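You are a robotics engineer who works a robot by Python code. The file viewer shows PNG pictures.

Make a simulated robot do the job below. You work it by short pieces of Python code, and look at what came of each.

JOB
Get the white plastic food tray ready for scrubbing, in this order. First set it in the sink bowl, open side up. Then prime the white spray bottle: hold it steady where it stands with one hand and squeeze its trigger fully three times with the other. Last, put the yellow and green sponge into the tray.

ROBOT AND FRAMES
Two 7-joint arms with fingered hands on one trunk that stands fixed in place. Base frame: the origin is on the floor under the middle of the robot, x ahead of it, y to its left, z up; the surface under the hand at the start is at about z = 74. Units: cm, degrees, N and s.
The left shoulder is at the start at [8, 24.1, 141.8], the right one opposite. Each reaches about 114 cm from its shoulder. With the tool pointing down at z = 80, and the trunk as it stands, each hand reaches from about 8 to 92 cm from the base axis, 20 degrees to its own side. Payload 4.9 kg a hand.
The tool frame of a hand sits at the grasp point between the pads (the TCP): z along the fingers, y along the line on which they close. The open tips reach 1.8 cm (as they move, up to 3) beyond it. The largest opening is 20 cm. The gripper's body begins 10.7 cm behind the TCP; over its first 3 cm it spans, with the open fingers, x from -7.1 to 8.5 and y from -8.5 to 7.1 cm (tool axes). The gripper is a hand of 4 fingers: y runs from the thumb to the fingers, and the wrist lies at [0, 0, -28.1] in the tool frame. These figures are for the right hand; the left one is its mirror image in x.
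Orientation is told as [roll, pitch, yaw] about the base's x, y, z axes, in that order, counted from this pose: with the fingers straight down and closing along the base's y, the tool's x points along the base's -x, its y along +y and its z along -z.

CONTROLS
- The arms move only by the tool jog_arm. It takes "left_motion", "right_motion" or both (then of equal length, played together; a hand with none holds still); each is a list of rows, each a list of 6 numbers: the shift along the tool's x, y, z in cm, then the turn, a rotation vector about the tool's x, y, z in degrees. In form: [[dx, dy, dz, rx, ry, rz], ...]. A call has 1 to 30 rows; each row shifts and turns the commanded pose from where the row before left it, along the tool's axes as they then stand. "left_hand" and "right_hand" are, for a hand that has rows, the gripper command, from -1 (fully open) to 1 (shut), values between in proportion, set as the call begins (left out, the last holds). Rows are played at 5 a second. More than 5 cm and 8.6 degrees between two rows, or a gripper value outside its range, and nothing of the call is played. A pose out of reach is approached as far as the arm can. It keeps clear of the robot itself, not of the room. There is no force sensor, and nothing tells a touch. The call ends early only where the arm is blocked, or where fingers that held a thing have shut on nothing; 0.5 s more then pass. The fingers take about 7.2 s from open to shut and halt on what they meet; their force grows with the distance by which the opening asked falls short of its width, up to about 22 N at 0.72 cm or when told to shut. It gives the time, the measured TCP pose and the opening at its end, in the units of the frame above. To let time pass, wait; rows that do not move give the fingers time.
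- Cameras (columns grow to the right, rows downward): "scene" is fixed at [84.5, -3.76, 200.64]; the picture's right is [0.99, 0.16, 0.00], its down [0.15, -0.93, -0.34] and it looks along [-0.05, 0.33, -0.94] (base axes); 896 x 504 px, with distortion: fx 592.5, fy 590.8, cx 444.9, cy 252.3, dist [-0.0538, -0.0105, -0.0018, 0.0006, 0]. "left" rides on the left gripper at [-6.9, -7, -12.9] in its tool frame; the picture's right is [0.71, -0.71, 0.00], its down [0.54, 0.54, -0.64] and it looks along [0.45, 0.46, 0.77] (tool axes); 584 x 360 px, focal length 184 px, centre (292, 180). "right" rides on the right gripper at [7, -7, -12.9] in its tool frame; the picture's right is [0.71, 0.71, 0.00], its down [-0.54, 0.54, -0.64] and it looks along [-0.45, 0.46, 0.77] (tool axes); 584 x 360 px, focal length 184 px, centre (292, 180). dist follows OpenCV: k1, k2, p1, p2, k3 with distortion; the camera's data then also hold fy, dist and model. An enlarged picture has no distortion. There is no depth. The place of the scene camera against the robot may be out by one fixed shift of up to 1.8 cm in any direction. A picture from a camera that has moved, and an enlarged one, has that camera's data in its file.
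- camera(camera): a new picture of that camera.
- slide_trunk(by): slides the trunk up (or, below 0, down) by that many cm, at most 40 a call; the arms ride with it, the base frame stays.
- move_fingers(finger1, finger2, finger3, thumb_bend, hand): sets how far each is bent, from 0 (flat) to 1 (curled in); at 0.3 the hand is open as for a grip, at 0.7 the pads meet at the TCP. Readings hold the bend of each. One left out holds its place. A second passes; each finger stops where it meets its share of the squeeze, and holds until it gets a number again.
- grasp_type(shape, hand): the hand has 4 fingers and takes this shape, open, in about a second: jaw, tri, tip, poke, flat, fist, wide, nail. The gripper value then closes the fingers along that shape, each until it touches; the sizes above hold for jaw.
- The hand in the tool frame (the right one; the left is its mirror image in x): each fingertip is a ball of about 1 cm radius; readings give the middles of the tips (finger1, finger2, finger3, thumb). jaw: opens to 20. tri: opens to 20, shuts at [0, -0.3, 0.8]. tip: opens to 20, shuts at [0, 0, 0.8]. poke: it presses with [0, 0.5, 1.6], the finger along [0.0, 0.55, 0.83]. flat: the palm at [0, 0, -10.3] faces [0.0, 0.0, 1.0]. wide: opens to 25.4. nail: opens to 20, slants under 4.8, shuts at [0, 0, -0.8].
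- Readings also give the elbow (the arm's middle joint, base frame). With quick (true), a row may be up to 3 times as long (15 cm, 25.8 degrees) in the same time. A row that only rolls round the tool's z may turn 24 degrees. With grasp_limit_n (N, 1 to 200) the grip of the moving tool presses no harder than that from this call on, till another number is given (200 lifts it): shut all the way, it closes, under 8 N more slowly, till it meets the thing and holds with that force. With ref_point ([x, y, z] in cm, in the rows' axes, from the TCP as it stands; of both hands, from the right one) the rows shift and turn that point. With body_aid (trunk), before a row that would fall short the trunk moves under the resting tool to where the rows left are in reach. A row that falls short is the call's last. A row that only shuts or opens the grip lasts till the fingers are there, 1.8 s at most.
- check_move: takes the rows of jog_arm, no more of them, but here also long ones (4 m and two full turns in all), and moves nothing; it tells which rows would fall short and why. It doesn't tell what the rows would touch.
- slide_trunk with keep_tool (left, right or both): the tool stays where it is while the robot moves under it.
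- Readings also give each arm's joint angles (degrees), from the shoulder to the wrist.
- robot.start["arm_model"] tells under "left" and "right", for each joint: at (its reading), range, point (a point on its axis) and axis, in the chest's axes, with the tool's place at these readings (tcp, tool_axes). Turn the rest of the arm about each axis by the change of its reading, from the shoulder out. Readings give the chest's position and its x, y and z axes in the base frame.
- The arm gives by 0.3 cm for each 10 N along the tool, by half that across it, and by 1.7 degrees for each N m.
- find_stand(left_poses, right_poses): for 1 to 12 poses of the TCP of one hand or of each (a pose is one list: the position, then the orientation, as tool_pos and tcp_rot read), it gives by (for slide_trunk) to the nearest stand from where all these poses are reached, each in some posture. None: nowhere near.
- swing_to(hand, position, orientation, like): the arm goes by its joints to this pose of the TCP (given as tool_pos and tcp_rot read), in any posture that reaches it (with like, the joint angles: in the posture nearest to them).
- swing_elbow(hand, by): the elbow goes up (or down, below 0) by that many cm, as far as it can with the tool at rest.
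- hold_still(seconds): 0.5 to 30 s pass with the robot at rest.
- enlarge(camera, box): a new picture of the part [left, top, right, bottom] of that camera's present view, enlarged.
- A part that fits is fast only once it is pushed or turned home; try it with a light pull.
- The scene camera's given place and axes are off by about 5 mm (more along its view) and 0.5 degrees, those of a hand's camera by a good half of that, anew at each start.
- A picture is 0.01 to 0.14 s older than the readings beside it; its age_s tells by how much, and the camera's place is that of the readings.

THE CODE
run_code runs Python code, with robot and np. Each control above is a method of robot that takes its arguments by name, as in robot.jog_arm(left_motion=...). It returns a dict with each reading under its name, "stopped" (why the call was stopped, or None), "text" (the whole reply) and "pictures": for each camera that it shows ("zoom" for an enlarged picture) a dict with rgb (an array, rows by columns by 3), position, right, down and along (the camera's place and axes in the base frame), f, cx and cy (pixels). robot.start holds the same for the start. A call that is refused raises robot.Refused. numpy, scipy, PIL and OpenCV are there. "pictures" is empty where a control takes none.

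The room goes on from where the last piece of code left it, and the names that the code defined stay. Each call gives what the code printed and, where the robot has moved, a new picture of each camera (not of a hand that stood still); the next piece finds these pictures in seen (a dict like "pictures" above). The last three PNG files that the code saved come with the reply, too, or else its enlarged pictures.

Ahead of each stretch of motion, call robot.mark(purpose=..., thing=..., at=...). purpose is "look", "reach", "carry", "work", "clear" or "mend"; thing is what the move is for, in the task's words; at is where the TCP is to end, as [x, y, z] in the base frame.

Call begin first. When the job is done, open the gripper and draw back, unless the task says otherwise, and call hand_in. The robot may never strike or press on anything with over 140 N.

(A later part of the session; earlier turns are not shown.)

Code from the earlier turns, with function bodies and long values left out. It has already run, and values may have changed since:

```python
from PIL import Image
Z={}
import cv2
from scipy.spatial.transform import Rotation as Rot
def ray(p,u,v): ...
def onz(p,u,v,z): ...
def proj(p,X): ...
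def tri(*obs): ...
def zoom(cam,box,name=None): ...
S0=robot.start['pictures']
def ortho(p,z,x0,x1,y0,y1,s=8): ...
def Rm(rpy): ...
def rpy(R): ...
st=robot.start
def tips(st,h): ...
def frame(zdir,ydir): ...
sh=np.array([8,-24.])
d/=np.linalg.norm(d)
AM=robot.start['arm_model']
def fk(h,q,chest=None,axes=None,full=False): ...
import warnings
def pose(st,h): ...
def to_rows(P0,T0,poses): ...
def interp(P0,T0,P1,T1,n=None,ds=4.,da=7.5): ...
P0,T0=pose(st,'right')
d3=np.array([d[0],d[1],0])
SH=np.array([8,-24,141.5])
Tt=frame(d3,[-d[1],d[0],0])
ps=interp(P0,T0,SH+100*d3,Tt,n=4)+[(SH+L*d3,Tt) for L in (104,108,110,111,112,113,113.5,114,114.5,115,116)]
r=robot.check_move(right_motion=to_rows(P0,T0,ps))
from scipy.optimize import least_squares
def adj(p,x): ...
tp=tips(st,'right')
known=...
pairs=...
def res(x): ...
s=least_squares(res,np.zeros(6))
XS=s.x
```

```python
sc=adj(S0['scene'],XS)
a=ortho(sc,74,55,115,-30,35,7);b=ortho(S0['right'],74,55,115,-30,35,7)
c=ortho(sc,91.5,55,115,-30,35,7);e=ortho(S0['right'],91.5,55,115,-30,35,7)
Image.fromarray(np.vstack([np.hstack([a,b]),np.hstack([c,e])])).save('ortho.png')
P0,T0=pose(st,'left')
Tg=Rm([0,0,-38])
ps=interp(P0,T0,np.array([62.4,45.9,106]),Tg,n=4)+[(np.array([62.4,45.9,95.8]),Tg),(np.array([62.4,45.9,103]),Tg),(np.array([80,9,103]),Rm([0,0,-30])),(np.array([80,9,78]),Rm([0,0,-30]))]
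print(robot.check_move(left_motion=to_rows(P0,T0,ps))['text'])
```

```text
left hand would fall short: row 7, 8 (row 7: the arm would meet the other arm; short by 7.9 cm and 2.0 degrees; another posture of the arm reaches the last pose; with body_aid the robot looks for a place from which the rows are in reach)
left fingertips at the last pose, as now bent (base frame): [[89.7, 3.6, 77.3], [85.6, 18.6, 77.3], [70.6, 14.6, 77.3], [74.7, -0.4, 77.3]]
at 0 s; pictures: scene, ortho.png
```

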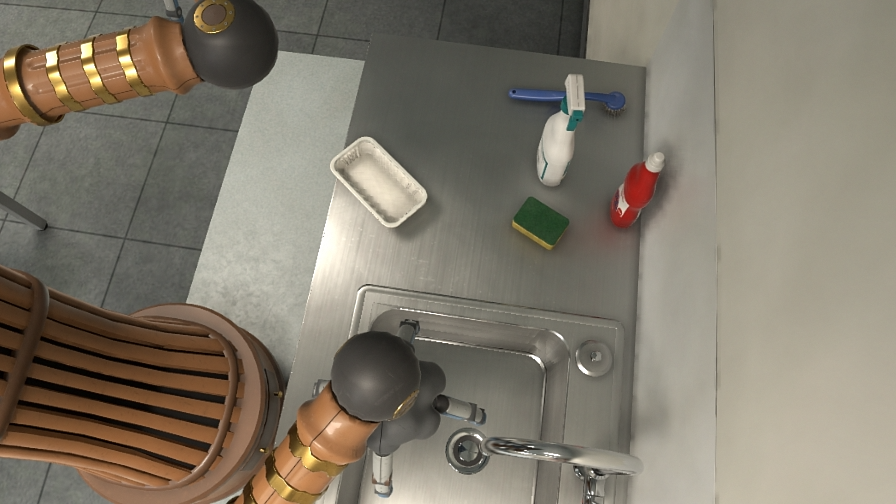

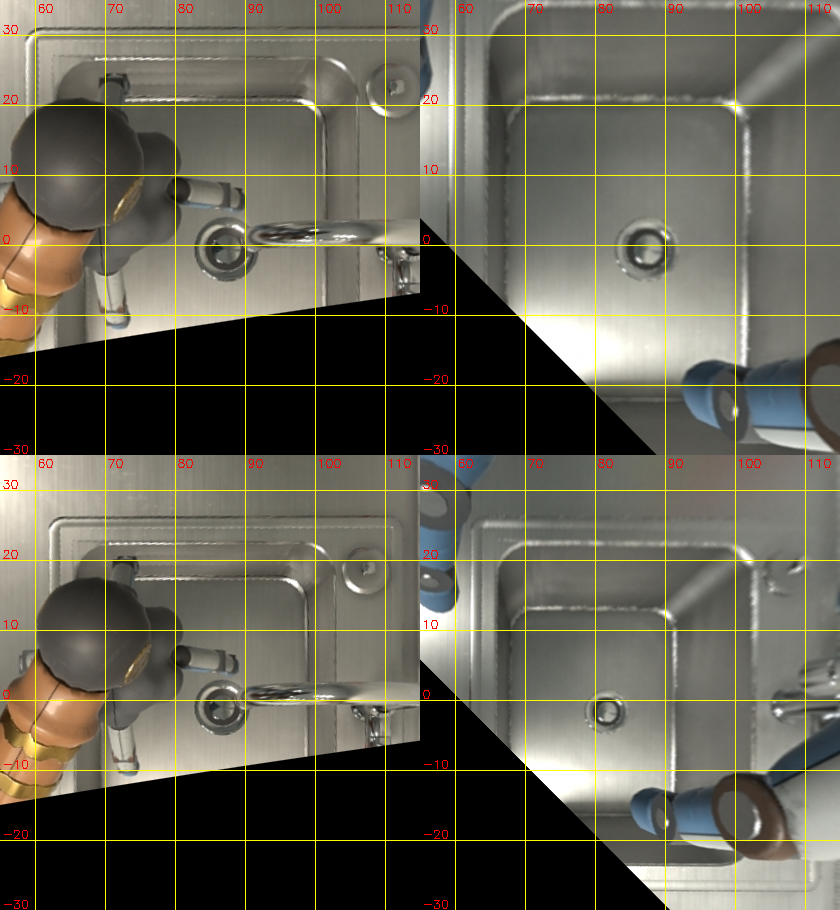

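```python
def ik(h,P,T,q0,chest=None,elbow_z=None,w=0.002):
    rg=np.array(AM[h]['range'])
    def f(q):
        p,t,pts=fk(h,q,chest=chest,full=True)
        r=list(p+np.array([0.45,0,-0.4])-P)+list(Rot.from_matrix(t@T.T).as_rotvec(degrees=True)*0.5)+list((q-q0)*w)
        if elbow_z is not None: r.append((pts[3][2]-elbow_z)*0.1)
        return r
    q0=np.array(q0,float)
    s=least_squares(f,np.clip(q0,rg[:,0]+.1,rg[:,1]-.1),bounds=(rg[:,0],rg[:,1]))
    return s.x,np.linalg.norm(s.fun[:6]).round(2),fk(h,s.x,chest=chest,full=True)[2][3]
ch=np.array(st['chest position'])
for yaw in (-38,-128,52):
    print('yaw',yaw)
    for nm,P,ez in (('pre',[62.4,45.9,107],130),('grasp',[62.4,45.9,96],125),('carry',[81.5,9.5,102],128),('sink',[81.5,9.5,78],120)):
        print(' ',nm,*ik('left',np.array(P),Rm([0,0,yaw]),[60,70,-60,100,60,-100,0],elbow_z=ez))
        print('  alt',nm,*ik('left',np.array(P),Rm([0,0,yaw]),[60,70,-60,100,-110,100,0],elbow_z=ez))
def leftframe(az,el,camdir):
    z=np.array([np.cos(np.radians(az))*np.cos(np.radians(el)),np.sin(np.radians(az))*np.cos(np.radians(el)),np.sin(np.radians(el))])
    c=np.array(camdir,float);c-=z*(c@z);c/=np.linalg.norm(c)   # c = -(x+y)/sqrt2
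    e=np.cross(z,c)  # z x c = -(y - x)/sqrt2
    x=(e-c)/2**.5;y=-(e+c)/2**.5
    return np.stack([x,y,z],1)
for nm,cd in (('top',[0,0,1]),('front',[0,-1,0]),('back',[0,1,0])):
    for q0 in ([60,80,-80,80,60,-20,0],[60,80,-80,80,-100,20,0],[60,80,-80,80,0,20,100]):
        print(nm,*ik('left',np.array([96,58,103.]),leftframe(-10,-3,cd),q0,chest=ch-[0,0,29],elbow_z=108))
```

```text
yaw -38
  pre [ 72.31  74.07 -84.88 105.89  75.91 -99.08  83.73] 0.0 [ 25.04  64.02 129.96]
  alt pre [  72.3    74.12  -84.93  105.88 -104.05   99.01  -96.25] 0.0 [ 25.04  64.03 130.  ]
  grasp [ 73.12  68.06 -93.19 101.86  67.89 -91.5   81.05] 0.0 [ 23.98  62.62 124.96]
  alt grasp [  73.11   68.13  -93.27  101.85 -112.05   91.42  -98.91] 0.0 [ 24.    62.64 125.  ]
  carry [ 21.2   70.56 -75.81  69.58  66.76 -95.77  96.74] 0.0 [ 49.09  35.84 127.95]
  alt carry [  21.22   70.65  -75.98   69.57 -113.08   95.66  -83.22] 0.0 [ 49.1   35.85 128.01]
  sink [ 12.84  59.99 -83.79  45.61  63.85 -73.57  86.94] 0.0 [ 46.9   28.85 119.91]
  alt sink [  12.85   60.16  -84.23   45.6  -115.76   73.4   -92.97] 0.0 [ 46.94  28.87 119.99]
yaw -128
  pre [ 72.3   74.09 -84.9  105.9   75.93 -99.05  -6.24] 0.0 [ 25.05  64.02 129.98]
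  alt pre [  71.72   69.65  -80.95  105.71 -107.55  103.65  172.  ] 0.16 [ 25.11  62.95 126.94]
  grasp [ 73.11  68.09 -93.22 101.86  67.92 -91.47  -8.92] 0.0 [ 23.99  62.63 124.98]
  alt grasp [  73.1    68.03  -93.18  101.85 -112.13   91.52  171.06] 0.0 [ 23.99  62.61 124.94]
  carry [ 21.2   70.6  -75.87  69.57  66.82 -95.73   6.76] 0.0 [ 49.1   35.84 127.98]
  alt carry [   8.65   53.77  -38.36   69.03 -147.19  112.45  172.  ] 0.16 [ 45.95  27.38 118.07]
  sink [ 12.83  60.06 -83.95  45.6   63.99 -73.51  -3.02] 0.0 [ 46.92  28.85 119.94]
  alt sink [  10.13   53.11  -63.97   45.05 -133.03   79.99  172.  ] 0.1 [ 44.94  27.03 116.49]
yaw 52
  pre [  71.75   69.66  -80.95  105.74   72.47 -103.64  172.  ] 0.16 [ 25.09  62.97 126.95]
  alt pre [  72.32   74.1   -84.92  105.9  -104.06   99.03   -6.25] 0.0 [ 25.03  64.03 129.98]
  grasp [ 73.14  68.02 -93.17 101.88  67.87 -91.54 171.05] 0.0 [ 23.97  62.62 124.93]
  alt grasp [  73.12   68.1   -93.25  101.87 -112.08   91.45   -8.92] 0.0 [ 23.98  62.63 124.98]
  carry [-43.87  70.22  75.26  69.6  -66.24 -96.1  120.14] 0.0 [ 41.37  -2.32 127.74]
  alt carry [  21.22   70.62  -75.93   69.6  -113.13   95.7     6.79] 0.0 [ 49.1   35.85 127.99]
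  sink [-35.5   59.25  81.89  45.64 -62.11 -74.28 130.16] 0.0 [ 41.91   5.05 119.52]
  alt sink [  12.87   60.1   -84.1    45.64 -115.9    73.46   -2.98] 0.0 [ 46.92  28.87 119.96]
top [ 70.72  82.84 -91.2   78.75 157.77  -1.8   60.34] 0.02 [ 26.56  64.72 107.22]
top [  70.64   84.67  -93.62   78.76 -138.41   -2.19   -1.23] 0.01 [ 26.66  64.83 108.46]
top [ 70.74  81.84 -89.88  78.82 129.45  -2.39  87.44] 0.05 [ 26.52  64.64 106.54]
front [ 70.73  82.22 -90.36  78.79 138.26  -2.13 -10.37] 0.04 [ 26.54  64.67 106.8 ]
front [  70.68   83.89  -92.57   78.73 -162.67   -1.78  -67.4 ] 0.0 [ 26.61  64.79 107.94]
front [ 70.68  83.87 -92.54  78.74  16.51   1.76 113.39] 0.0 [ 26.61  64.79 107.92]
back [ 70.69  83.69 -92.31  78.76  10.28   1.7  -60.6 ] 0.01 [ 26.6   64.78 107.79]
back [ 70.74  82.34 -90.55  78.81 -38.31   2.02 -13.64] 0.03 [ 26.54  64.68 106.88]
back [ 70.73  82.38 -90.6   78.81 -37.49   2.   -14.42] 0.03 [ 26.54  64.68 106.91]
at 0 s; pictures: none, as the robot has not moved
```

```python
qs=np.array(st['left_joint angles'])
def jpath(h,qa,qb,chest=None,show=False):
    A=fk(h,qa,chest)[0];B=fk(h,qb,chest)[0];u=(B-A)/np.linalg.norm(B-A);m=0;low=1e9
    for s in np.linspace(0,1,11):
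        P,T,pts=fk(h,qa+(qb-qa)*s,chest,full=True)
        t=np.clip((P-A)@u,0,np.linalg.norm(B-A));m=max(m,np.linalg.norm(P-A-t*u));low=min(low,P[2])
        if show: print(round(s,1),P,T[:,2],pts[3],pts[5])
    return round(m,1),round(low,1)
for yaw in(-38,-128):
  for zz in (107,112):
    for ez in (120,125,130,140,150):
        q,e,el=ik('left',np.array([62.4,45.9,zz]),Rm([0,0,yaw]),[60,70,-60,100,60,-100,0],elbow_z=ez)
        print(yaw,zz,ez,q,e,el,jpath('left',qs,q))
        q,e,el=ik('left',np.array([62.4,45.9,zz]),Rm([0,0,yaw]),[60,70,-60,100,-110,100,0],elbow_z=ez)
        print('   alt',q,e,el,jpath('left',qs,q))
# smallest-joint-motion tracking of the straight path
q=qs.copy();P,T=pose(st,'left')
for Pn,Tn in [(np.array([62.4,45.9,107]),Rm([0,0,-128])),(np.array([62.4,45.9,96]),Rm([0,0,-128])),(np.array([62.4,45.9,102]),Rm([0,0,-128])),(np.array([81.5,9.5,102]),Rm([0,0,-125])),(np.array([81.5,9.5,78]),Rm([0,0,-125])),(np.array([81.5,9.5,100]),Rm([0,0,-125])),(np.array([80,62,108]),leftframe(-15,-8,[0,-1,0]))]:
    for p,t in interp(P,T,Pn,Tn): q,e,el=ik('left',p,t,q,w=0.01)
    P,T=Pn,Tn;print(Pn,q,e,el)
```

```text
-38 107 120 [  68.7    58.91  -70.41  105.89   62.61 -114.68   77.58] 0.0 [ 25.81  59.14 119.98] (np.float64(59.3), np.float64(107.4))
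   alt [  68.74   59.03  -70.56  105.88 -117.27  114.54 -102.35] 0.0 [ 25.81  59.19 120.05] (np.float64(87.4), np.float64(107.4))
-38 107 125 [  71.15   66.71  -78.29  105.89   69.9  -106.72   81.32] 0.0 [ 25.22  62.09 124.97] (np.float64(66.0), np.float64(107.4))
   alt [  71.16   66.78  -78.37  105.88 -110.04  106.63  -98.64] 0.0 [ 25.22  62.11 125.02] (np.float64(91.0), np.float64(107.4))
-38 107 130 [ 72.31  74.07 -84.88 105.89  75.91 -99.08  83.73] 0.0 [ 25.04  64.02 129.96] (np.float64(72.1), np.float64(107.4))
   alt [  72.3    74.12  -84.93  105.88 -104.05   99.01  -96.25] 0.0 [ 25.04  64.03 130.  ] (np.float64(94.0), np.float64(107.4))
-38 107 140 [ 72.12  88.14 -96.62 105.89  86.39 -84.15  86.06] 0.0 [ 25.64  65.47 139.95] (np.float64(83.1), np.float64(107.4))
   alt [ 72.11  88.16 -96.65 105.89 -93.6   84.12 -93.93] 0.0 [ 25.65  65.47 139.96] (np.float64(99.4), np.float64(107.4))
-38 107 150 [  68.95  102.08 -108.87  105.89   97.07  -68.81   85.59] 0.0 [ 27.47  63.88 149.93] (np.float64(93.1), np.float64(107.4))
   alt [  68.95  102.06 -108.87  105.89  -82.95   68.81  -94.4 ] 0.0 [ 27.47  63.88 149.92] (np.float64(104.3), np.float64(107.4))
-38 112 120 [  68.32   64.92  -69.54  106.56   69.57 -115.     81.03] 0.07 [ 26.8   60.98 124.23] (np.float64(61.8), np.float64(112.4))
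   alt [  68.31   64.91  -69.54  106.55 -110.45  115.    -98.97] 0.06 [ 26.81  60.98 124.23] (np.float64(89.3), np.float64(112.4))
-38 112 125 [  68.67   66.04  -70.63  106.49   70.62 -113.95   81.51] 0.0 [ 26.71  61.38 124.98] (np.float64(62.7), np.float64(112.4))
   alt [  68.7    66.12  -70.72  106.48 -109.31  113.86  -98.45] 0.0 [ 26.71  61.4  125.03] (np.float64(89.9), np.float64(112.4))
-38 112 130 [  70.9    73.43  -77.73  106.49   77.04 -106.03   83.96] 0.0 [ 25.94  63.63 129.97] (np.float64(68.9), np.float64(112.4))
   alt [  70.9    73.48  -77.79  106.49 -102.93  105.97  -96.02] 0.0 [ 25.94  63.64 130.  ] (np.float64(93.0), np.float64(112.4))
-38 112 140 [ 72.46  87.51 -89.74 106.49  87.7  -90.96  86.  ] 0.0 [ 25.42  65.57 139.96] (np.float64(79.7), np.float64(112.4))
   alt [ 72.45  87.53 -89.76 106.49 -92.3   90.93 -93.99] 0.0 [ 25.43  65.56 139.97] (np.float64(98.5), np.float64(112.4))
-38 112 150 [  71.09  101.43 -101.44  106.5    98.    -75.96   85.26] 0.0 [ 26.11  64.52 149.94] (np.float64(89.3), np.float64(112.4))
   alt [  71.09  101.42 -101.44  106.5   -82.02   75.96  -94.73] 0.0 [ 26.11  64.52 149.93] (np.float64(103.3), np.float64(112.4))
-128 107 120 [  68.72   58.96  -70.48  105.9    62.67 -114.62  -12.37] 0.0 [ 25.81  59.16 120.01] (np.float64(59.3), np.float64(107.4))
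   alt [  68.67   58.87  -70.38  105.88 -117.44  114.71  167.57] 0.0 [ 25.83  59.11 119.95] (np.float64(87.4), np.float64(107.4))
-128 107 125 [  71.15   66.74  -78.32  105.9    69.93 -106.68   -8.65] 0.0 [ 25.23  62.09 124.99] (np.float64(66.0), np.float64(107.4))
   alt [  71.13   66.68  -78.28  105.88 -110.12  106.73  171.33] 0.0 [ 25.23  62.07 124.95] (np.float64(90.9), np.float64(107.4))
-128 107 130 [ 72.3   74.09 -84.9  105.9   75.93 -99.05  -6.24] 0.0 [ 25.05  64.02 129.98] (np.float64(72.1), np.float64(107.4))
   alt [  71.72   69.65  -80.95  105.71 -107.55  103.65  172.  ] 0.16 [ 25.11  62.95 126.94] (np.float64(92.2), np.float64(107.4))
-128 107 140 [ 72.1   88.14 -96.63 105.9   86.39 -84.14  -3.92] 0.0 [ 25.65  65.47 139.95] (np.float64(83.1), np.float64(107.4))
   alt [  72.4    74.66  -85.22  105.06 -103.13   98.32  172.  ] 0.72 [ 25.01  64.16 130.38] (np.float64(94.2), np.float64(107.4))
-128 107 150 [  68.95  102.07 -108.86  105.9    97.06  -68.82   -4.39] 0.0 [ 27.47  63.88 149.92] (np.float64(93.1), np.float64(107.4))
   alt [  65.01  110.68 -117.99  105.26  -74.07   58.9   172.  ] 0.39 [ 29.29  61.22 155.86] (np.float64(107.4), np.float64(107.4))
-128 112 120 [  68.31   64.92  -69.54  106.56   69.57 -115.     -8.95] 0.07 [ 26.81  60.98 124.23] (np.float64(61.8), np.float64(112.4))
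   alt [  68.3    64.91  -69.54  106.55 -110.45  115.    171.04] 0.07 [ 26.81  60.97 124.23] (np.float64(89.3), np.float64(112.4))
-128 112 125 [  68.68   66.08  -70.66  106.5    70.65 -113.92   -8.45] 0.0 [ 26.72  61.39 125.  ] (np.float64(62.8), np.float64(112.4))
   alt [  68.65   66.02  -70.61  106.49 -109.4   113.97  171.52] 0.0 [ 26.73  61.36 124.96] (np.float64(89.8), np.float64(112.4))
-128 112 130 [  70.89   73.45  -77.75  106.5    77.06 -106.01   -6.02] 0.0 [ 25.95  63.63 129.98] (np.float64(68.9), np.float64(112.4))
   alt [  69.49   68.37  -72.93  106.31 -107.22  111.42  172.  ] 0.17 [ 26.44  62.18 126.53] (np.float64(90.9), np.float64(112.4))
-128 112 140 [ 72.45  87.52 -89.74 106.5   87.7  -90.95  -3.98] 0.0 [ 25.43  65.56 139.96] (np.float64(79.7), np.float64(112.4))
   alt [  70.81   72.91  -77.1   105.71 -103.12  106.47  172.  ] 0.71 [ 25.96  63.51 129.62] (np.float64(92.8), np.float64(112.4))
-128 112 150 [  71.08  101.42 -101.43  106.5    97.99  -75.97   -4.72] 0.0 [ 26.11  64.52 149.93] (np.float64(89.3), np.float64(112.4))
   alt [  68.7   109.71 -109.34  105.89  -74.34   66.89  172.  ] 0.4 [ 27.11  62.45 155.67] (np.float64(106.1), np.float64(112.4))
[ 62.4  45.9 107. ] [ -28.67   83.91   93.13  105.89  -83.28  -88.67 -115.46] 0.0 [ 48.98   6.51 136.92]
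[62.4 45.9 96. ] [ -28.14   77.06  100.93  101.85  -74.96  -82.24 -113.98] 0.0 [ 48.2    7.32 131.11]
[ 62.4  45.9 102. ] [ -28.53   80.81   96.81  104.51  -79.38  -85.79 -114.92] 0.0 [ 48.69   6.77 134.27]
[ 81.5   9.5 102. ] [-44.95  83.07  95.32  69.57 -85.32 -82.62 -60.24] 0.0 [ 42.3   -4.21 136.11]
[81.5  9.5 78. ] [-35.32  66.72 100.51  45.62 -79.63 -66.64 -49.62] 0.01 [ 43.63   3.95 123.52]
[ 81.5   9.5 100. ] [-44.63  81.79  96.11  68.66 -84.51 -81.36 -59.88] 0.0 [ 42.35  -3.91 135.07]
[ 80  62 108] [ 12.15  88.5  129.17  82.94 -22.38 -99.55 -84.84] 0.0 [ 50.97  36.74 138.1 ]
at 0 s; pictures: none, as the robot has not moved
```

```python
from math import comb
def ease(n,a=0.3):
    t=np.linspace(0,1,1001);v=np.minimum(1,np.minimum(t,1-t)/a);v=0.5-0.5*np.cos(np.pi*v)+0.08;s=np.cumsum(v);s=(s-s[0])/(s[-1]-s[0])
    return np.interp(np.arange(1,n+1)/n,t,s)
def bez(pts,N=400):
    pts=np.array(pts,float);k=len(pts)-1;t=np.linspace(0,1,N)[:,None]
    return sum(comb(k,i)*t**i*(1-t)**(k-i)*pts[i] for i in range(k+1))
def rounded(pts,r):
    pts=[np.array(p,float) for p in pts];out=[pts[0][None]]
    for i in range(1,len(pts)-1):
        a,b,c=pts[i-1:i+2];ri=r[i-1] if hasattr(r,'__len__') else r
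        ra,rc=ri if hasattr(ri,'__len__') else (ri,ri)
        out.append(bez([b+(a-b)/np.linalg.norm(a-b)*ra,b,b+(c-b)/np.linalg.norm(c-b)*rc],50))
    out.append(pts[-1][None]);return np.vstack(out)
def along(curve,T0,T1,n,r0=0,r1=1,a=0.3):
    L=np.r_[0,np.cumsum(np.linalg.norm(np.diff(curve,axis=0),axis=1)+1e-9)];L/=L[-1]
    rv=Rot.from_matrix(T1@T0.T).as_rotvec();out=[]
    for s in ease(n,a):
        u=np.clip((s-r0)/(r1-r0),0,1)
        out.append((np.array([np.interp(s,L,curve[:,i]) for i in range(3)]),Rot.from_rotvec(rv*u).as_matrix()@T0))
    return out
def lim(rows):
    r=np.array(rows);return np.linalg.norm(r[:,:3],axis=1).max().round(2),np.linalg.norm(r[:,3:],axis=1).max().round(2)
def show(r):
    global st
    st=r;print(r['stopped']);print(r['text'])
faucet=np.array([[88.8,-.55,z] for z in np.arange(111,119,1.)]+[[98.3-9.5*np.cos(a),-.55,119+9.5*np.sin(a)] for a in np.linspace(0,np.pi,30)])
def handpts(P,T,rad=11):
    o=[]
    for dx,dy in((1,0),(0,1),(-1,0),(0,-1)):
        for s in np.linspace(0,1,7): o.append([dx*(6+(rad-6)*s),dy*(6+(rad-6)*s),-10+s*np.sqrt(11.9**2-(rad-6)**2)])
    for a in np.linspace(0,2*np.pi,24):
        for z in(-11,-14,-17): o.append([7.2*np.cos(a),7.2*np.sin(a),z])
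    return P+np.array(o)@T.T
def mind(A,B): return np.linalg.norm(A[:,None]-B[None],axis=2).min().round(1)
PL,TL=pose(st,'left');PR,TR=pose(st,'right')
n=15
pl=along(bez([PL,[58,49,118],[62.4,45.9,106]]),TL,Rm([0,0,7]),n)
ax=np.array([np.sin(np.radians(42)),-np.cos(np.radians(42)),0])
TRw=Rot.from_rotvec(ax*np.radians(38)).as_matrix()@Rm([0,0,20])
pr=along(bez([PR,[69,-3,116.6],[72,-20,117],[79,-22,118]]),TR,TRw,n,r0=0.15)
rl,rr=to_rows(PL,TL,pl),to_rows(PR,TR,pr);print(lim(rl),lim(rr),TRw[:,2])
print([float(mind(handpts(P,T),faucet)) for P,T in [(PR,TR)]+pr])
print(robot.check_move(left_motion=rl,right_motion=rr)['text'])
def camat(h,P,T):
    c={'left':([-6.9,-7,-12.9],[.71,-.71,0],[.54,.54,-.64],[.45,.46,.77]),'right':([7,-7,-12.9],[.71,.71,0],[-.54,.54,-.64],[-.45,.46,.77])}[h]
    return dict(position=P+T@np.array(c[0]),right=T@np.array(c[1]),down=T@np.array(c[2]),along=T@np.array(c[3]),f=184.2,cx=292,cy=180)
print(proj(camat('right',*pr[-1]),[[96,57,91.5],[96,53,110],[96,57,118]]))
```

```text
(np.float64(4.41), np.float64(0.66)) (np.float64(2.62), np.float64(4.66)) [ 0.46  0.41 -0.79]
[3.9, 3.9, 3.8, 4.0, 4.9, 6.2, 7.7, 9.4, 11.2, 13.0, 14.9, 16.6, 17.9, 18.3, 18.0, 17.9]
every row is in reach
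left fingertips at the last pose, as now bent (base frame): [[73.4, 47.3, 105.3], [61.1, 56.9, 105.3], [51.5, 44.6, 105.3], [63.8, 35.0, 105.3]]
right fingertips at the last pose, as now bent (base frame): [[70.6, -23.9, 111.1], [74.8, -12.0, 119.9], [87.9, -19.4, 123.6], [83.6, -31.4, 114.8]]
[[349.11 178.22]
 [340.85 211.35]
 [340.1  228.93]]
at 0 s; pictures: scene
```

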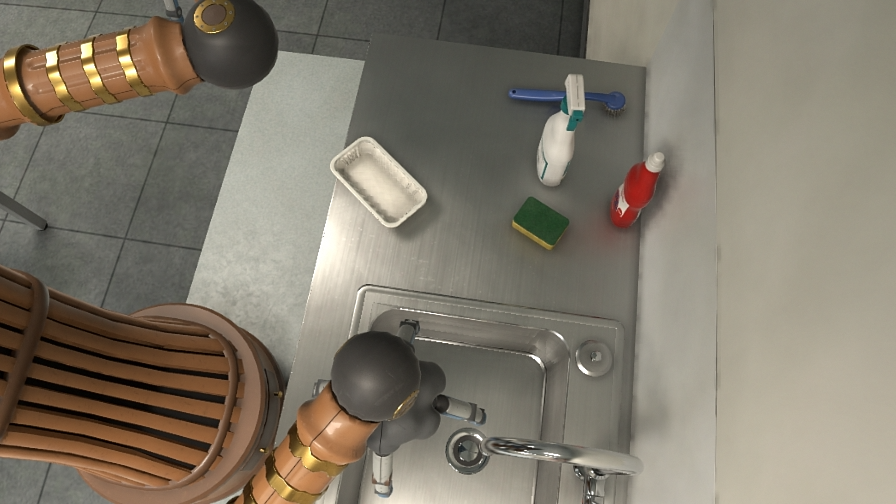

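```python
TRw=Rot.from_rotvec(ax*np.radians(38)).as_matrix()@Rm([0,0,42])
pr=along(bez([PR,[69,-3,116.6],[72,-20,117],[79,-22,118]]),TR,TRw,n,r0=0.15)
rr=to_rows(PR,TR,pr);print(lim(rr))
cl=[float(mind(handpts(P,T),faucet)) for P,T in pr];print(cl)
c=robot.check_move(left_motion=rl,right_motion=rr)['text'];print(c)
assert min(cl)>3.5 and c.startswith('every')
robot.mark(purpose='reach',thing='white plastic food tray',at=[62.4,45.9,96])
show(robot.jog_arm(left_motion=rl,right_motion=rr))
```

```text
(np.float64(2.62), np.float64(6.1))
[3.9, 3.8, 4.0, 4.9, 6.0, 7.2, 8.6, 10.0, 11.5, 12.9, 14.3, 15.3, 15.7, 15.8, 15.8]
every row is in reach
left fingertips at the last pose, as now bent (base frame): [[73.4, 47.3, 105.3], [61.1, 56.9, 105.3], [51.5, 44.6, 105.3], [63.8, 35.0, 105.3]]
right fingertips at the last pose, as now bent (base frame): [[72.8, -27.4, 110.7], [71.9, -13.5, 117.4], [85.6, -15.9, 124.1], [86.6, -29.8, 117.4]]
None
time: 4.1
left_tool_pos: [62.55, 46.03, 106.12]
left_tcp_rot: [0.1, -0.2, 6.9]
left_opening: 19.99
left_shape: jaw
left_bend: [0.3, 0.3, 0.3, 0.3]
left_fingertips: [[-10.98, -0.03, 0.7], [0.01, 11.02, 0.81], [10.98, 0.01, 0.77], [0.02, -11.01, 0.71]]
left_joint angles: [-28.5, 82.6, 93.2, 105.7, -81.7, -88.7, 19.3]
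left_elbow: [48.94, 6.37, 135.81]
right_tool_pos: [78.94, -21.85, 117.92]
right_tcp_rot: [0.0, -38.0, 42.1]
right_opening: 19.98
right_shape: jaw
right_bend: [0.3, 0.3, 0.3, 0.3]
right_fingertips: [[10.91, 0.01, 0.79], [0.01, 10.82, 0.81], [-10.85, 0.06, 0.87], [0.02, -10.96, 0.77]]
right_joint angles: [56.5, 67.8, -72.4, 106.5, 71.4, -73.8, -89.2]
right_elbow: [34.36, -56.87, 126.1]
left joints allow a turn about the tool's z of: [200.0, -150.0]
right joints allow a turn about the tool's z of: [280.0, -80.0]
trunk travel left (down, up): [-43.6, 40.4]
chest position: [0.84, -0.16, 141.7]
chest axes: [[1.0, 0.0, -0.005], [0.0, 1.0, 0.0011], [0.005, -0.0011, 1.0]]
at 4 s; pictures: scene, right, left
```

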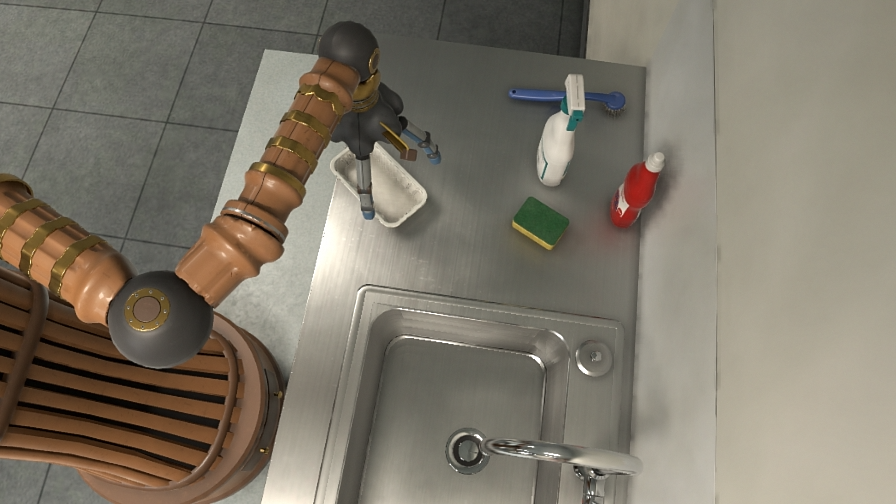

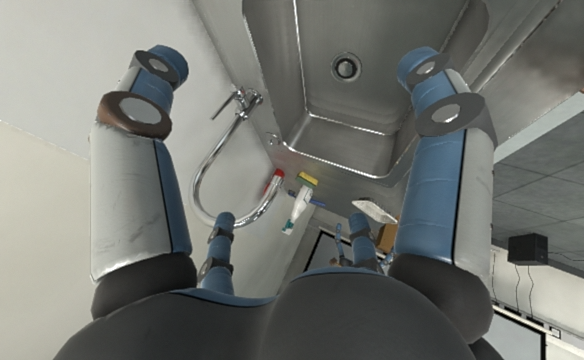

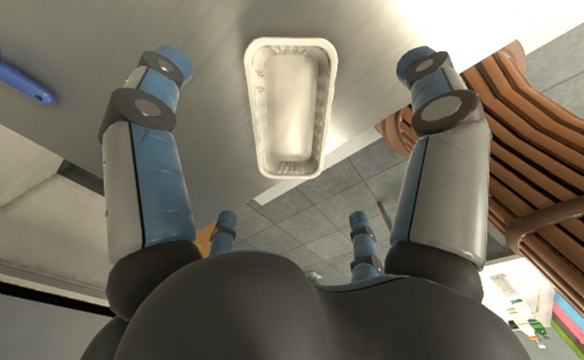

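```python
S1=dict(seen);st1=st
zoom('left',[200,25,380,190],'l_tray')
zoom('right',[270,170,330,240],'r_bottle')
zoom('scene',[320,110,460,235],'s_lh')
```

```text
at 4 s; pictures: 061_zoom.png, 062_zoom.png, 063_zoom.png
```

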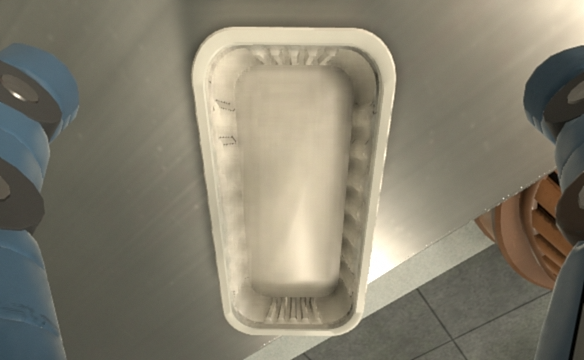

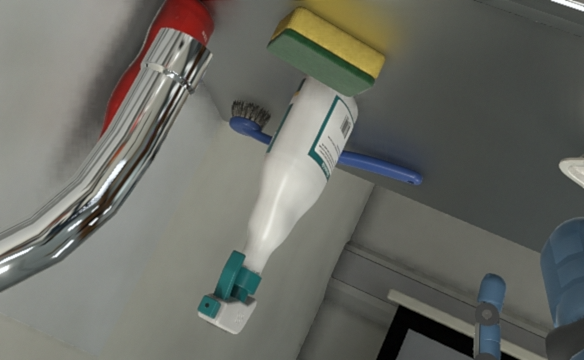

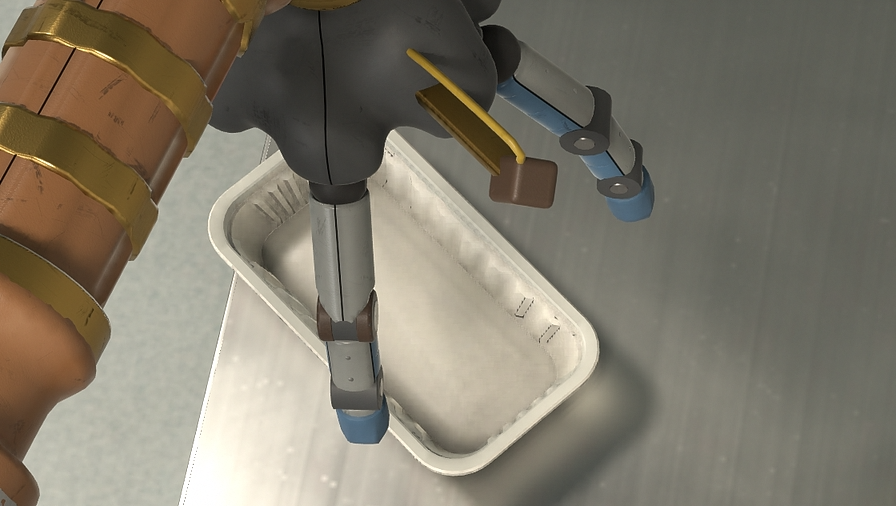

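```python
zb=Z['r_bottle']
Image.fromarray(zb['rgb']).crop((160,0,420,350)).resize((1040,1400),Image.BICUBIC).rotate(180).save('rb.png')
zoom('right',[345,190,405,230],'r_tray2');Image.fromarray(Z['r_tray2']['rgb']).save('rt.png')
tl=tips(st1,'left')
known+= [(Z['s_lh'],363,417,tl[3],0.2),(Z['s_lh'],630,196,tl[0],0.2)]
pairs+=[((Z['tray'],570,277),(Z['l_tray'],228,140)),((Z['tray'],595,302),(Z['l_tray'],224,105)),((Z['head'],463,375),(zb,207,305)),((Z['head'],411,455),(zb,238,252.5)),((Z['body'],383,338),(zb,307,154)),((Z['bottle'],227,118),(zb,416,180)),((Z['bottle'],703,26),(zb,226,121))]
s=least_squares(res,np.zeros(6));XS=s.x;print(XS,res(XS))
for a,b in pairs: print(tri((adj(a[0],XS),a[1],a[2]),b))
def rect(p,uvs,zz):
    e=np.array([onz(p,*uv,zz) for uv in uvs])[:,:2];u=(e[1]-e[0])+(e[3]-e[2]);u/=np.linalg.norm(u);n=np.array([-u[1],u[0]])
    a=e@u;b=e@n;c=u*(a[4:].mean())+n*(b[:4].mean())
    return c,np.degrees(np.arctan2(u[1],u[0])).round(1),(a[6:].mean()-a[4:6].mean()).round(2),(b[:2].mean()-b[2:4].mean()).round(2)
for zz in (94.5,95,95.5,96,96.5):
    print(zz,*rect(adj(Z['tray'],XS),[(425,83),(635,290),(262,234),(467,440),(262,155),(360,78),(535,440),(635,352)],zz),'|',*rect(Z['l_tray'],[(222,305),(192,80),(364,305),(396,80),(250,335),(335,335),(230,27),(360,27)],zz))
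```

```text
[-1.64 -0.09 -1.1   0.18 -0.12 -0.39] [-1.37 -0.08 -0.92  0.44 -0.3  -0.97 -0.14 -0.76 -0.07  0.09  1.19  0.1   0.85  0.27 -0.09 -0.54  1.59  1.51  0.48 -0.39 -0.26 -0.06  0.02  0.01
 -0.16 -0.24  0.19 -0.63 -0.03 -1.26 -1.28  0.03  0.14 -0.55 -0.61 -0.25  0.84  0.87]
(array([107.15,  18.33,  93.97]), [0.03, 0.03])
(array([107.31,  18.42,  91.52]), [0.05, 0.05])
(array([87.35, -0.6 , 73.61]), [0.04, 0.04])
(array([97.53, 38.36, 93.93]), [0.13, 0.13])
(array([97.45, 38.41, 91.45]), [0.01, 0.01])
(array([100.28,  43.58,  94.48]), [0.25, 0.25])
(array([53.51, 83.29, 92.23]), [0.26, 0.26])
(array([68.12, 46.91, 93.62]), [0.01, 0.01])
(array([69.54, 45.8 , 93.64]), [0.03, 0.03])
(array([ 96.41,  51.6 , 116.9 ]), [0.11, 0.11])
(array([ 96.28,  53.04, 111.13]), [0.12, 0.12])
(array([94.32, 52.72, 99.57]), [0.05, 0.05])
(array([86.13, 73.5 , 91.73]), [0.17, 0.17])
(array([114.68,  85.56,  90.65]), [0.17, 0.17])
94.5 [62.11 46.69] -38.0 19.9 10.87 | [62.29 46.63] -38.7 19.42 10.64
95 [62.21 46.45] -38.0 19.81 10.82 | [62.46 46.5 ] -38.7 19.02 10.42
95.5 [62.3  46.21] -38.0 19.71 10.77 | [62.62 46.36] -38.7 18.63 10.21
96 [62.4  45.97] -38.0 19.62 10.72 | [62.79 46.22] -38.7 18.24 9.99
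96.5 [62.5  45.73] -38.0 19.52 10.66 | [62.95 46.08] -38.7 17.84 9.78
at 4 s; pictures: rb.png, rt.png
```

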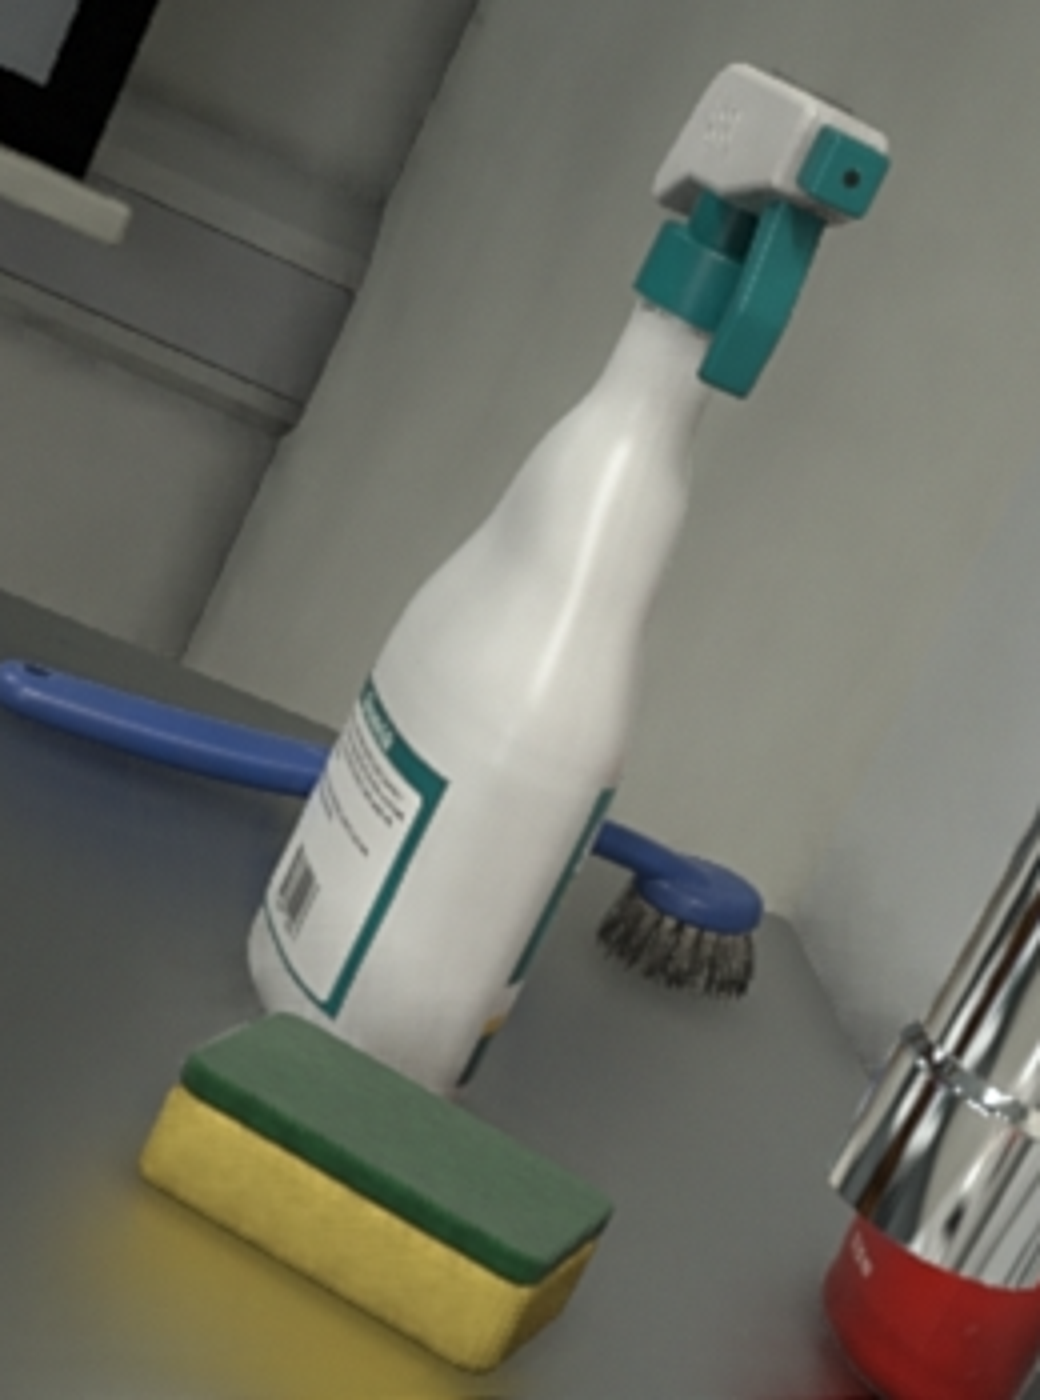

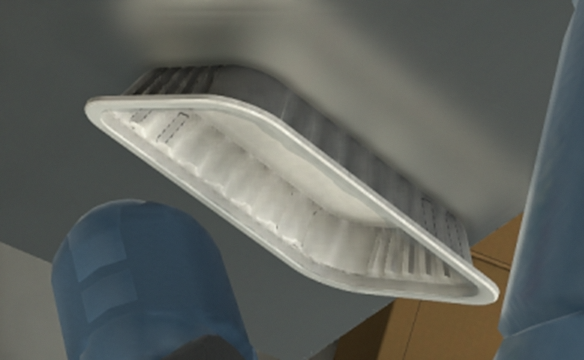

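```python
print(tri((Z['r_tray2'],172,127),(Z['l_tray'],228,140)),tri((Z['r_tray2'],172,127),(Z['l_tray'],228,140),(adj(Z['tray'],XS),570,277)))
print('brush',tri((S1['left'],43,97),(zb,416,180),(adj(Z['bottle'],XS),227,118)))
def rrect(c,yaw,L,W,r,z):
    o=[]
    for k,(sx,sy) in enumerate(((1,1),(-1,1),(-1,-1),(1,-1))):
        for a in np.linspace(k*np.pi/2,(k+1)*np.pi/2,10): o.append([sx*(L/2-r)+r*np.cos(a),sy*(W/2-r)+r*np.sin(a),0])
    return np.array(o)@Rot.from_euler('z',yaw,degrees=True).as_matrix().T+np.array([c[0],c[1],z])
def draw(p,curves,k=2,closed=True,cols=((255,0,0),(0,255,0),(255,255,0),(0,255,255),(255,0,255))):
    im=cv2.resize(p['rgb'],None,fx=k,fy=k,interpolation=cv2.INTER_CUBIC)
    for i,c in enumerate(curves): cv2.polylines(im,[np.int32(proj(p,c)*k*16)],closed,cols[i%len(cols)],1,cv2.LINE_AA,4)
    return im
cs=[rrect([62.3,46.6],-38.5,19.45,10.65,2.2,94.5),rrect([62.3,46.6],-38.5,16.6,7.8,1.6,90.8)]
Image.fromarray(np.vstack([draw(Z['r_tray2'],cs),draw(Z['l_tray'],cs)])).save('o.png')
for zz in(90,90.5,91,91.5): print(zz,onz(Z['l_tray'],470,224,zz),onz(Z['l_tray'],262,349,zz),onz(adj(Z['tray'],XS),236,375,zz),onz(adj(Z['tray'],XS),311,60,zz))
```

```text
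(array([67.93, 47.25, 92.42]), [0.08, 0.08]) (array([67.94, 47.36, 92.4 ]), [0.09, 0.13, 0.12])
brush (array([86.2 , 73.03, 91.81]), [0.45, 0.3, 0.33])
90 [52.12 37.53 90.  ] [52.29 58.51 90.  ] [52.58 41.01 90.  ] [52.54 58.65 90.  ]
90.5 [52.43 37.57 90.5 ] [52.6  58.19 90.5 ] [52.72 40.81 90.5 ] [52.68 58.37 90.5 ]
91 [52.75 37.61 91.  ] [52.92 57.87 91.  ] [52.85 40.6  91.  ] [52.82 58.08 91.  ]
91.5 [53.06 37.65 91.5 ] [53.23 57.55 91.5 ] [52.99 40.4  91.5 ] [52.96 57.8  91.5 ]
at 4 s; pictures: o.png
```

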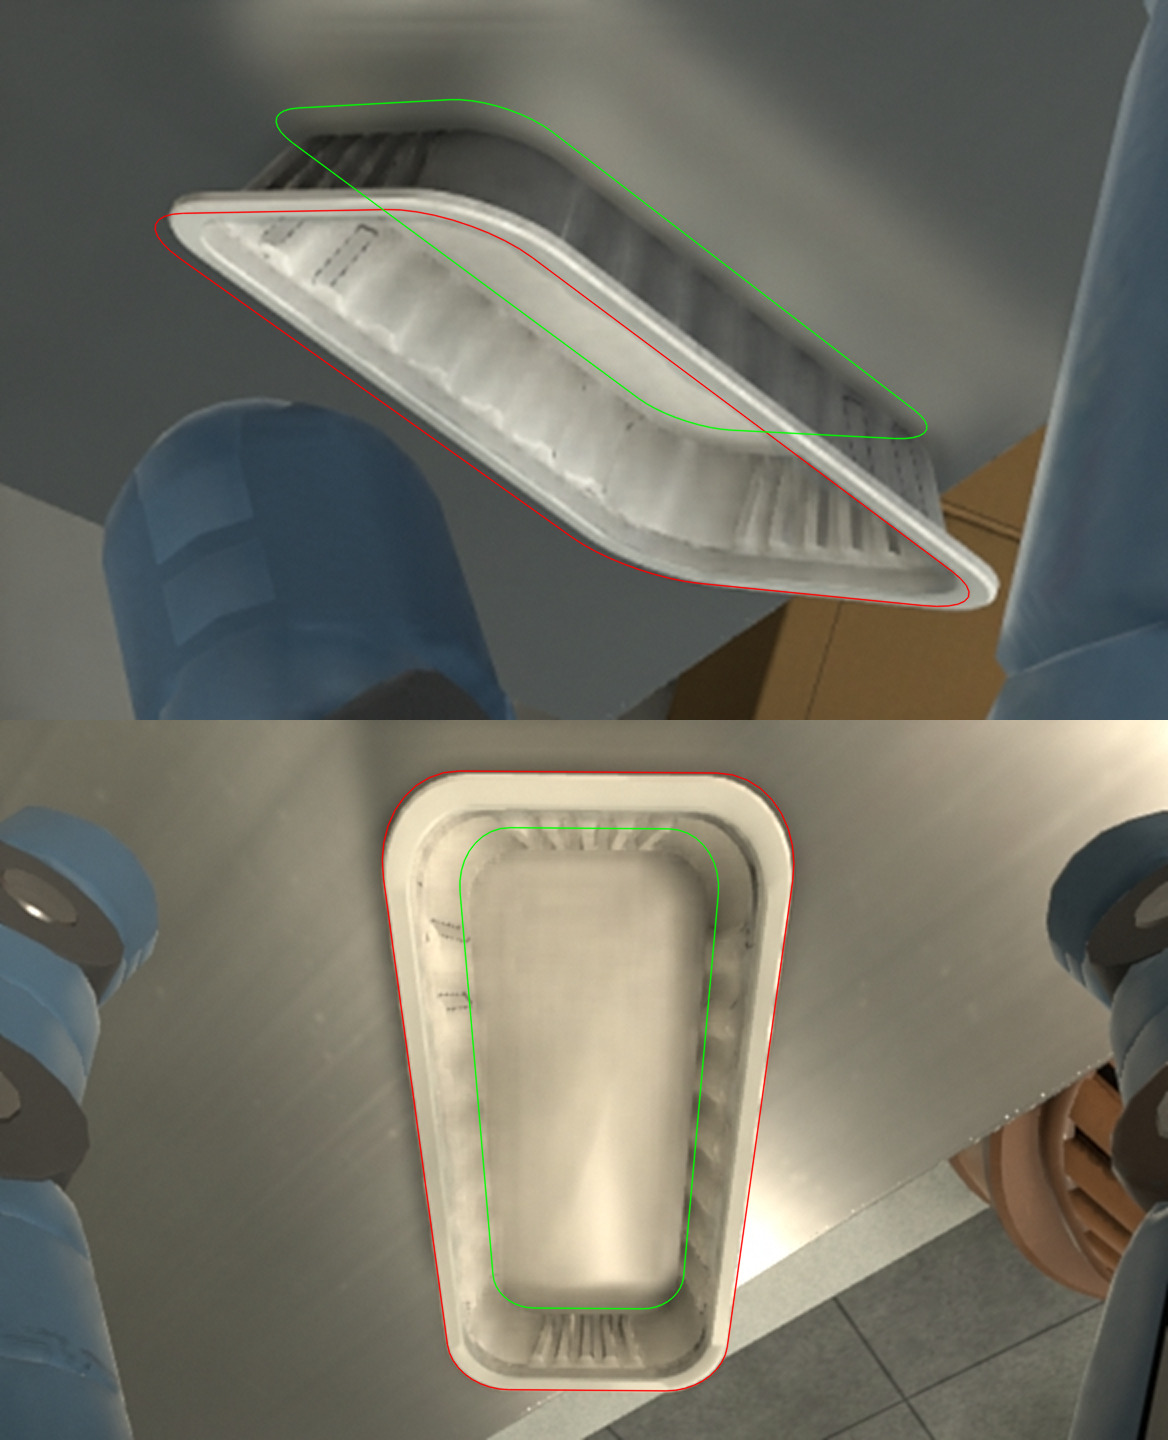

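```python
def move(h,curve,T1=None,n=None,check=True,r0=0,r1=1,a=0.3,**kw):
    P,T=pose(st,h)
    if T1 is None:T1=T
    rows=to_rows(P,T,along(curve,T,T1,n,r0,r1,a));print('lim',lim(rows))
    if check:
        c=robot.check_move(**{h+'_motion':rows})['text'];assert c.startswith('every'),c
    show(robot.jog_arm(**{h+'_motion':rows},**kw))
PL,TL=pose(st,'left')
move('left',bez([PL,[62.2,46.7,102],[62.2,46.7,98],[62.2,46.7,94.2]]),Rm([0,0,6.5]),n=6)
show(robot.jog_arm(left_motion=[[0]*6],left_hand=1,grasp_limit_n=9))
```

```text
lim (np.float64(2.76), np.float64(0.11))
None
time: 5.7
left_tool_pos: [62.23, 46.74, 94.24]
left_tcp_rot: [0.1, -0.1, 6.9]
left_opening: 19.99
left_shape: jaw
left_bend: [0.3, 0.3, 0.3, 0.3]
left_fingertips: [[-10.98, -0.03, 0.7], [0.01, 11.02, 0.81], [10.98, 0.01, 0.77], [0.02, -11.01, 0.71]]
left_joint angles: [-27.0, 75.3, 101.7, 100.7, -73.0, -81.5, 20.3]
left_elbow: [48.08, 8.32, 129.79]
right_tool_pos: [78.93, -21.87, 117.91]
right_tcp_rot: [0.1, -38.0, 42.0]
right_opening: 19.98
right_shape: jaw
right_bend: [0.3, 0.3, 0.3, 0.3]
right_fingertips: [[10.91, 0.01, 0.79], [0.01, 10.82, 0.81], [-10.85, 0.06, 0.87], [0.02, -10.96, 0.77]]
right_joint angles: [56.5, 67.8, -72.5, 106.5, 71.4, -73.8, -89.2]
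right_elbow: [34.36, -56.87, 126.1]
left joints allow a turn about the tool's z of: [210.0, -150.0]
trunk travel left (down, up): [-43.6, 40.4]
chest position: [0.84, -0.16, 141.74]
chest axes: [[1.0, 0.0, -0.005], [0.0, 1.0, 0.0011], [0.005, -0.0011, 1.0]]
None
time: 8.4
left_tool_pos: [62.24, 46.75, 94.25]
left_tcp_rot: [0.1, -0.2, 6.9]
left_opening: 14.38
left_shape: jaw
left_bend: [0.42, 0.42, 0.41, 0.41]
left_fingertips: [[-7.84, 0.2, 0.92], [-0.19, 7.86, 0.8], [8.07, -0.19, 0.94], [-0.05, -8.49, 0.92]]
left_joint angles: [-27.0, 75.3, 101.6, 100.7, -72.9, -81.4, 20.3]
left_elbow: [48.08, 8.32, 129.79]
right_tool_pos: [78.94, -21.86, 117.91]
right_tcp_rot: [0.2, -38.0, 42.0]
right_opening: 19.98
right_shape: jaw
right_bend: [0.3, 0.3, 0.3, 0.3]
right_fingertips: [[10.91, 0.01, 0.79], [0.01, 10.82, 0.81], [-10.85, 0.06, 0.87], [0.02, -10.96, 0.77]]
right_joint angles: [56.5, 67.8, -72.5, 106.4, 71.4, -73.8, -89.2]
right_elbow: [34.36, -56.87, 126.1]
left joints allow a turn about the tool's z of: [210.0, -150.0]
trunk travel left (down, up): [-43.6, 40.4]
chest position: [0.84, -0.15, 141.74]
chest axes: [[1.0, 0.0, -0.005], [0.0, 1.0, 0.0011], [0.005, -0.0011, 1.0]]
at 8 s; pictures: scene, left
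```

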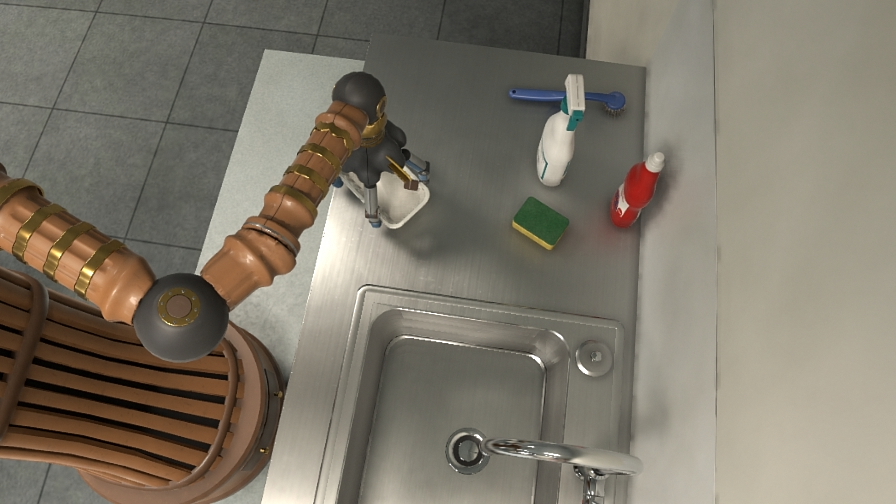

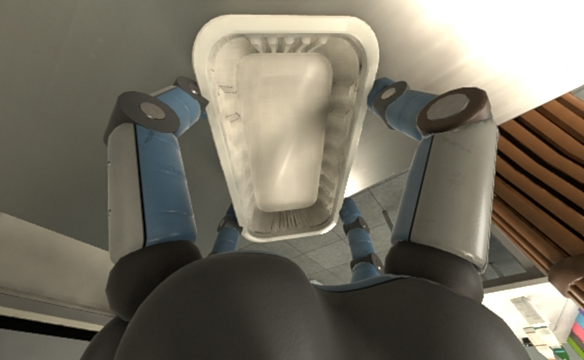

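```python
z=zoom('left',[150,0,430,260],'l_held')
cs=[rrect([62.2,46.7],-38.5,19.6,10.75,2.2,94.2)]
Image.fromarray(draw(z,cs,3)).save('o.png')
im=draw(S1['right'],[faucet],3,closed=False);Image.fromarray(im[150:800,450:1100]).save('f.png')
for uv in [(277,181),(271,200),(255,218),(235,226),(208,221),(196,205),(197,178),(212,155),(243,113)]:
    o,dd=ray(S1['right'],*uv);print(o+dd*(-0.55-o[1])/dd[1])
```

```text
[ 88.97  -0.55 112.36]
[ 88.09  -0.55 116.74]
[ 89.3   -0.55 121.45]
[ 92.33  -0.55 124.58]
[ 98.41  -0.55 126.2 ]
[103.31  -0.55 124.51]
[107.53  -0.55 119.05]
[107.93  -0.55 112.31]
[107.75  -0.55  97.65]
at 8 s; pictures: o.png, f.png
```

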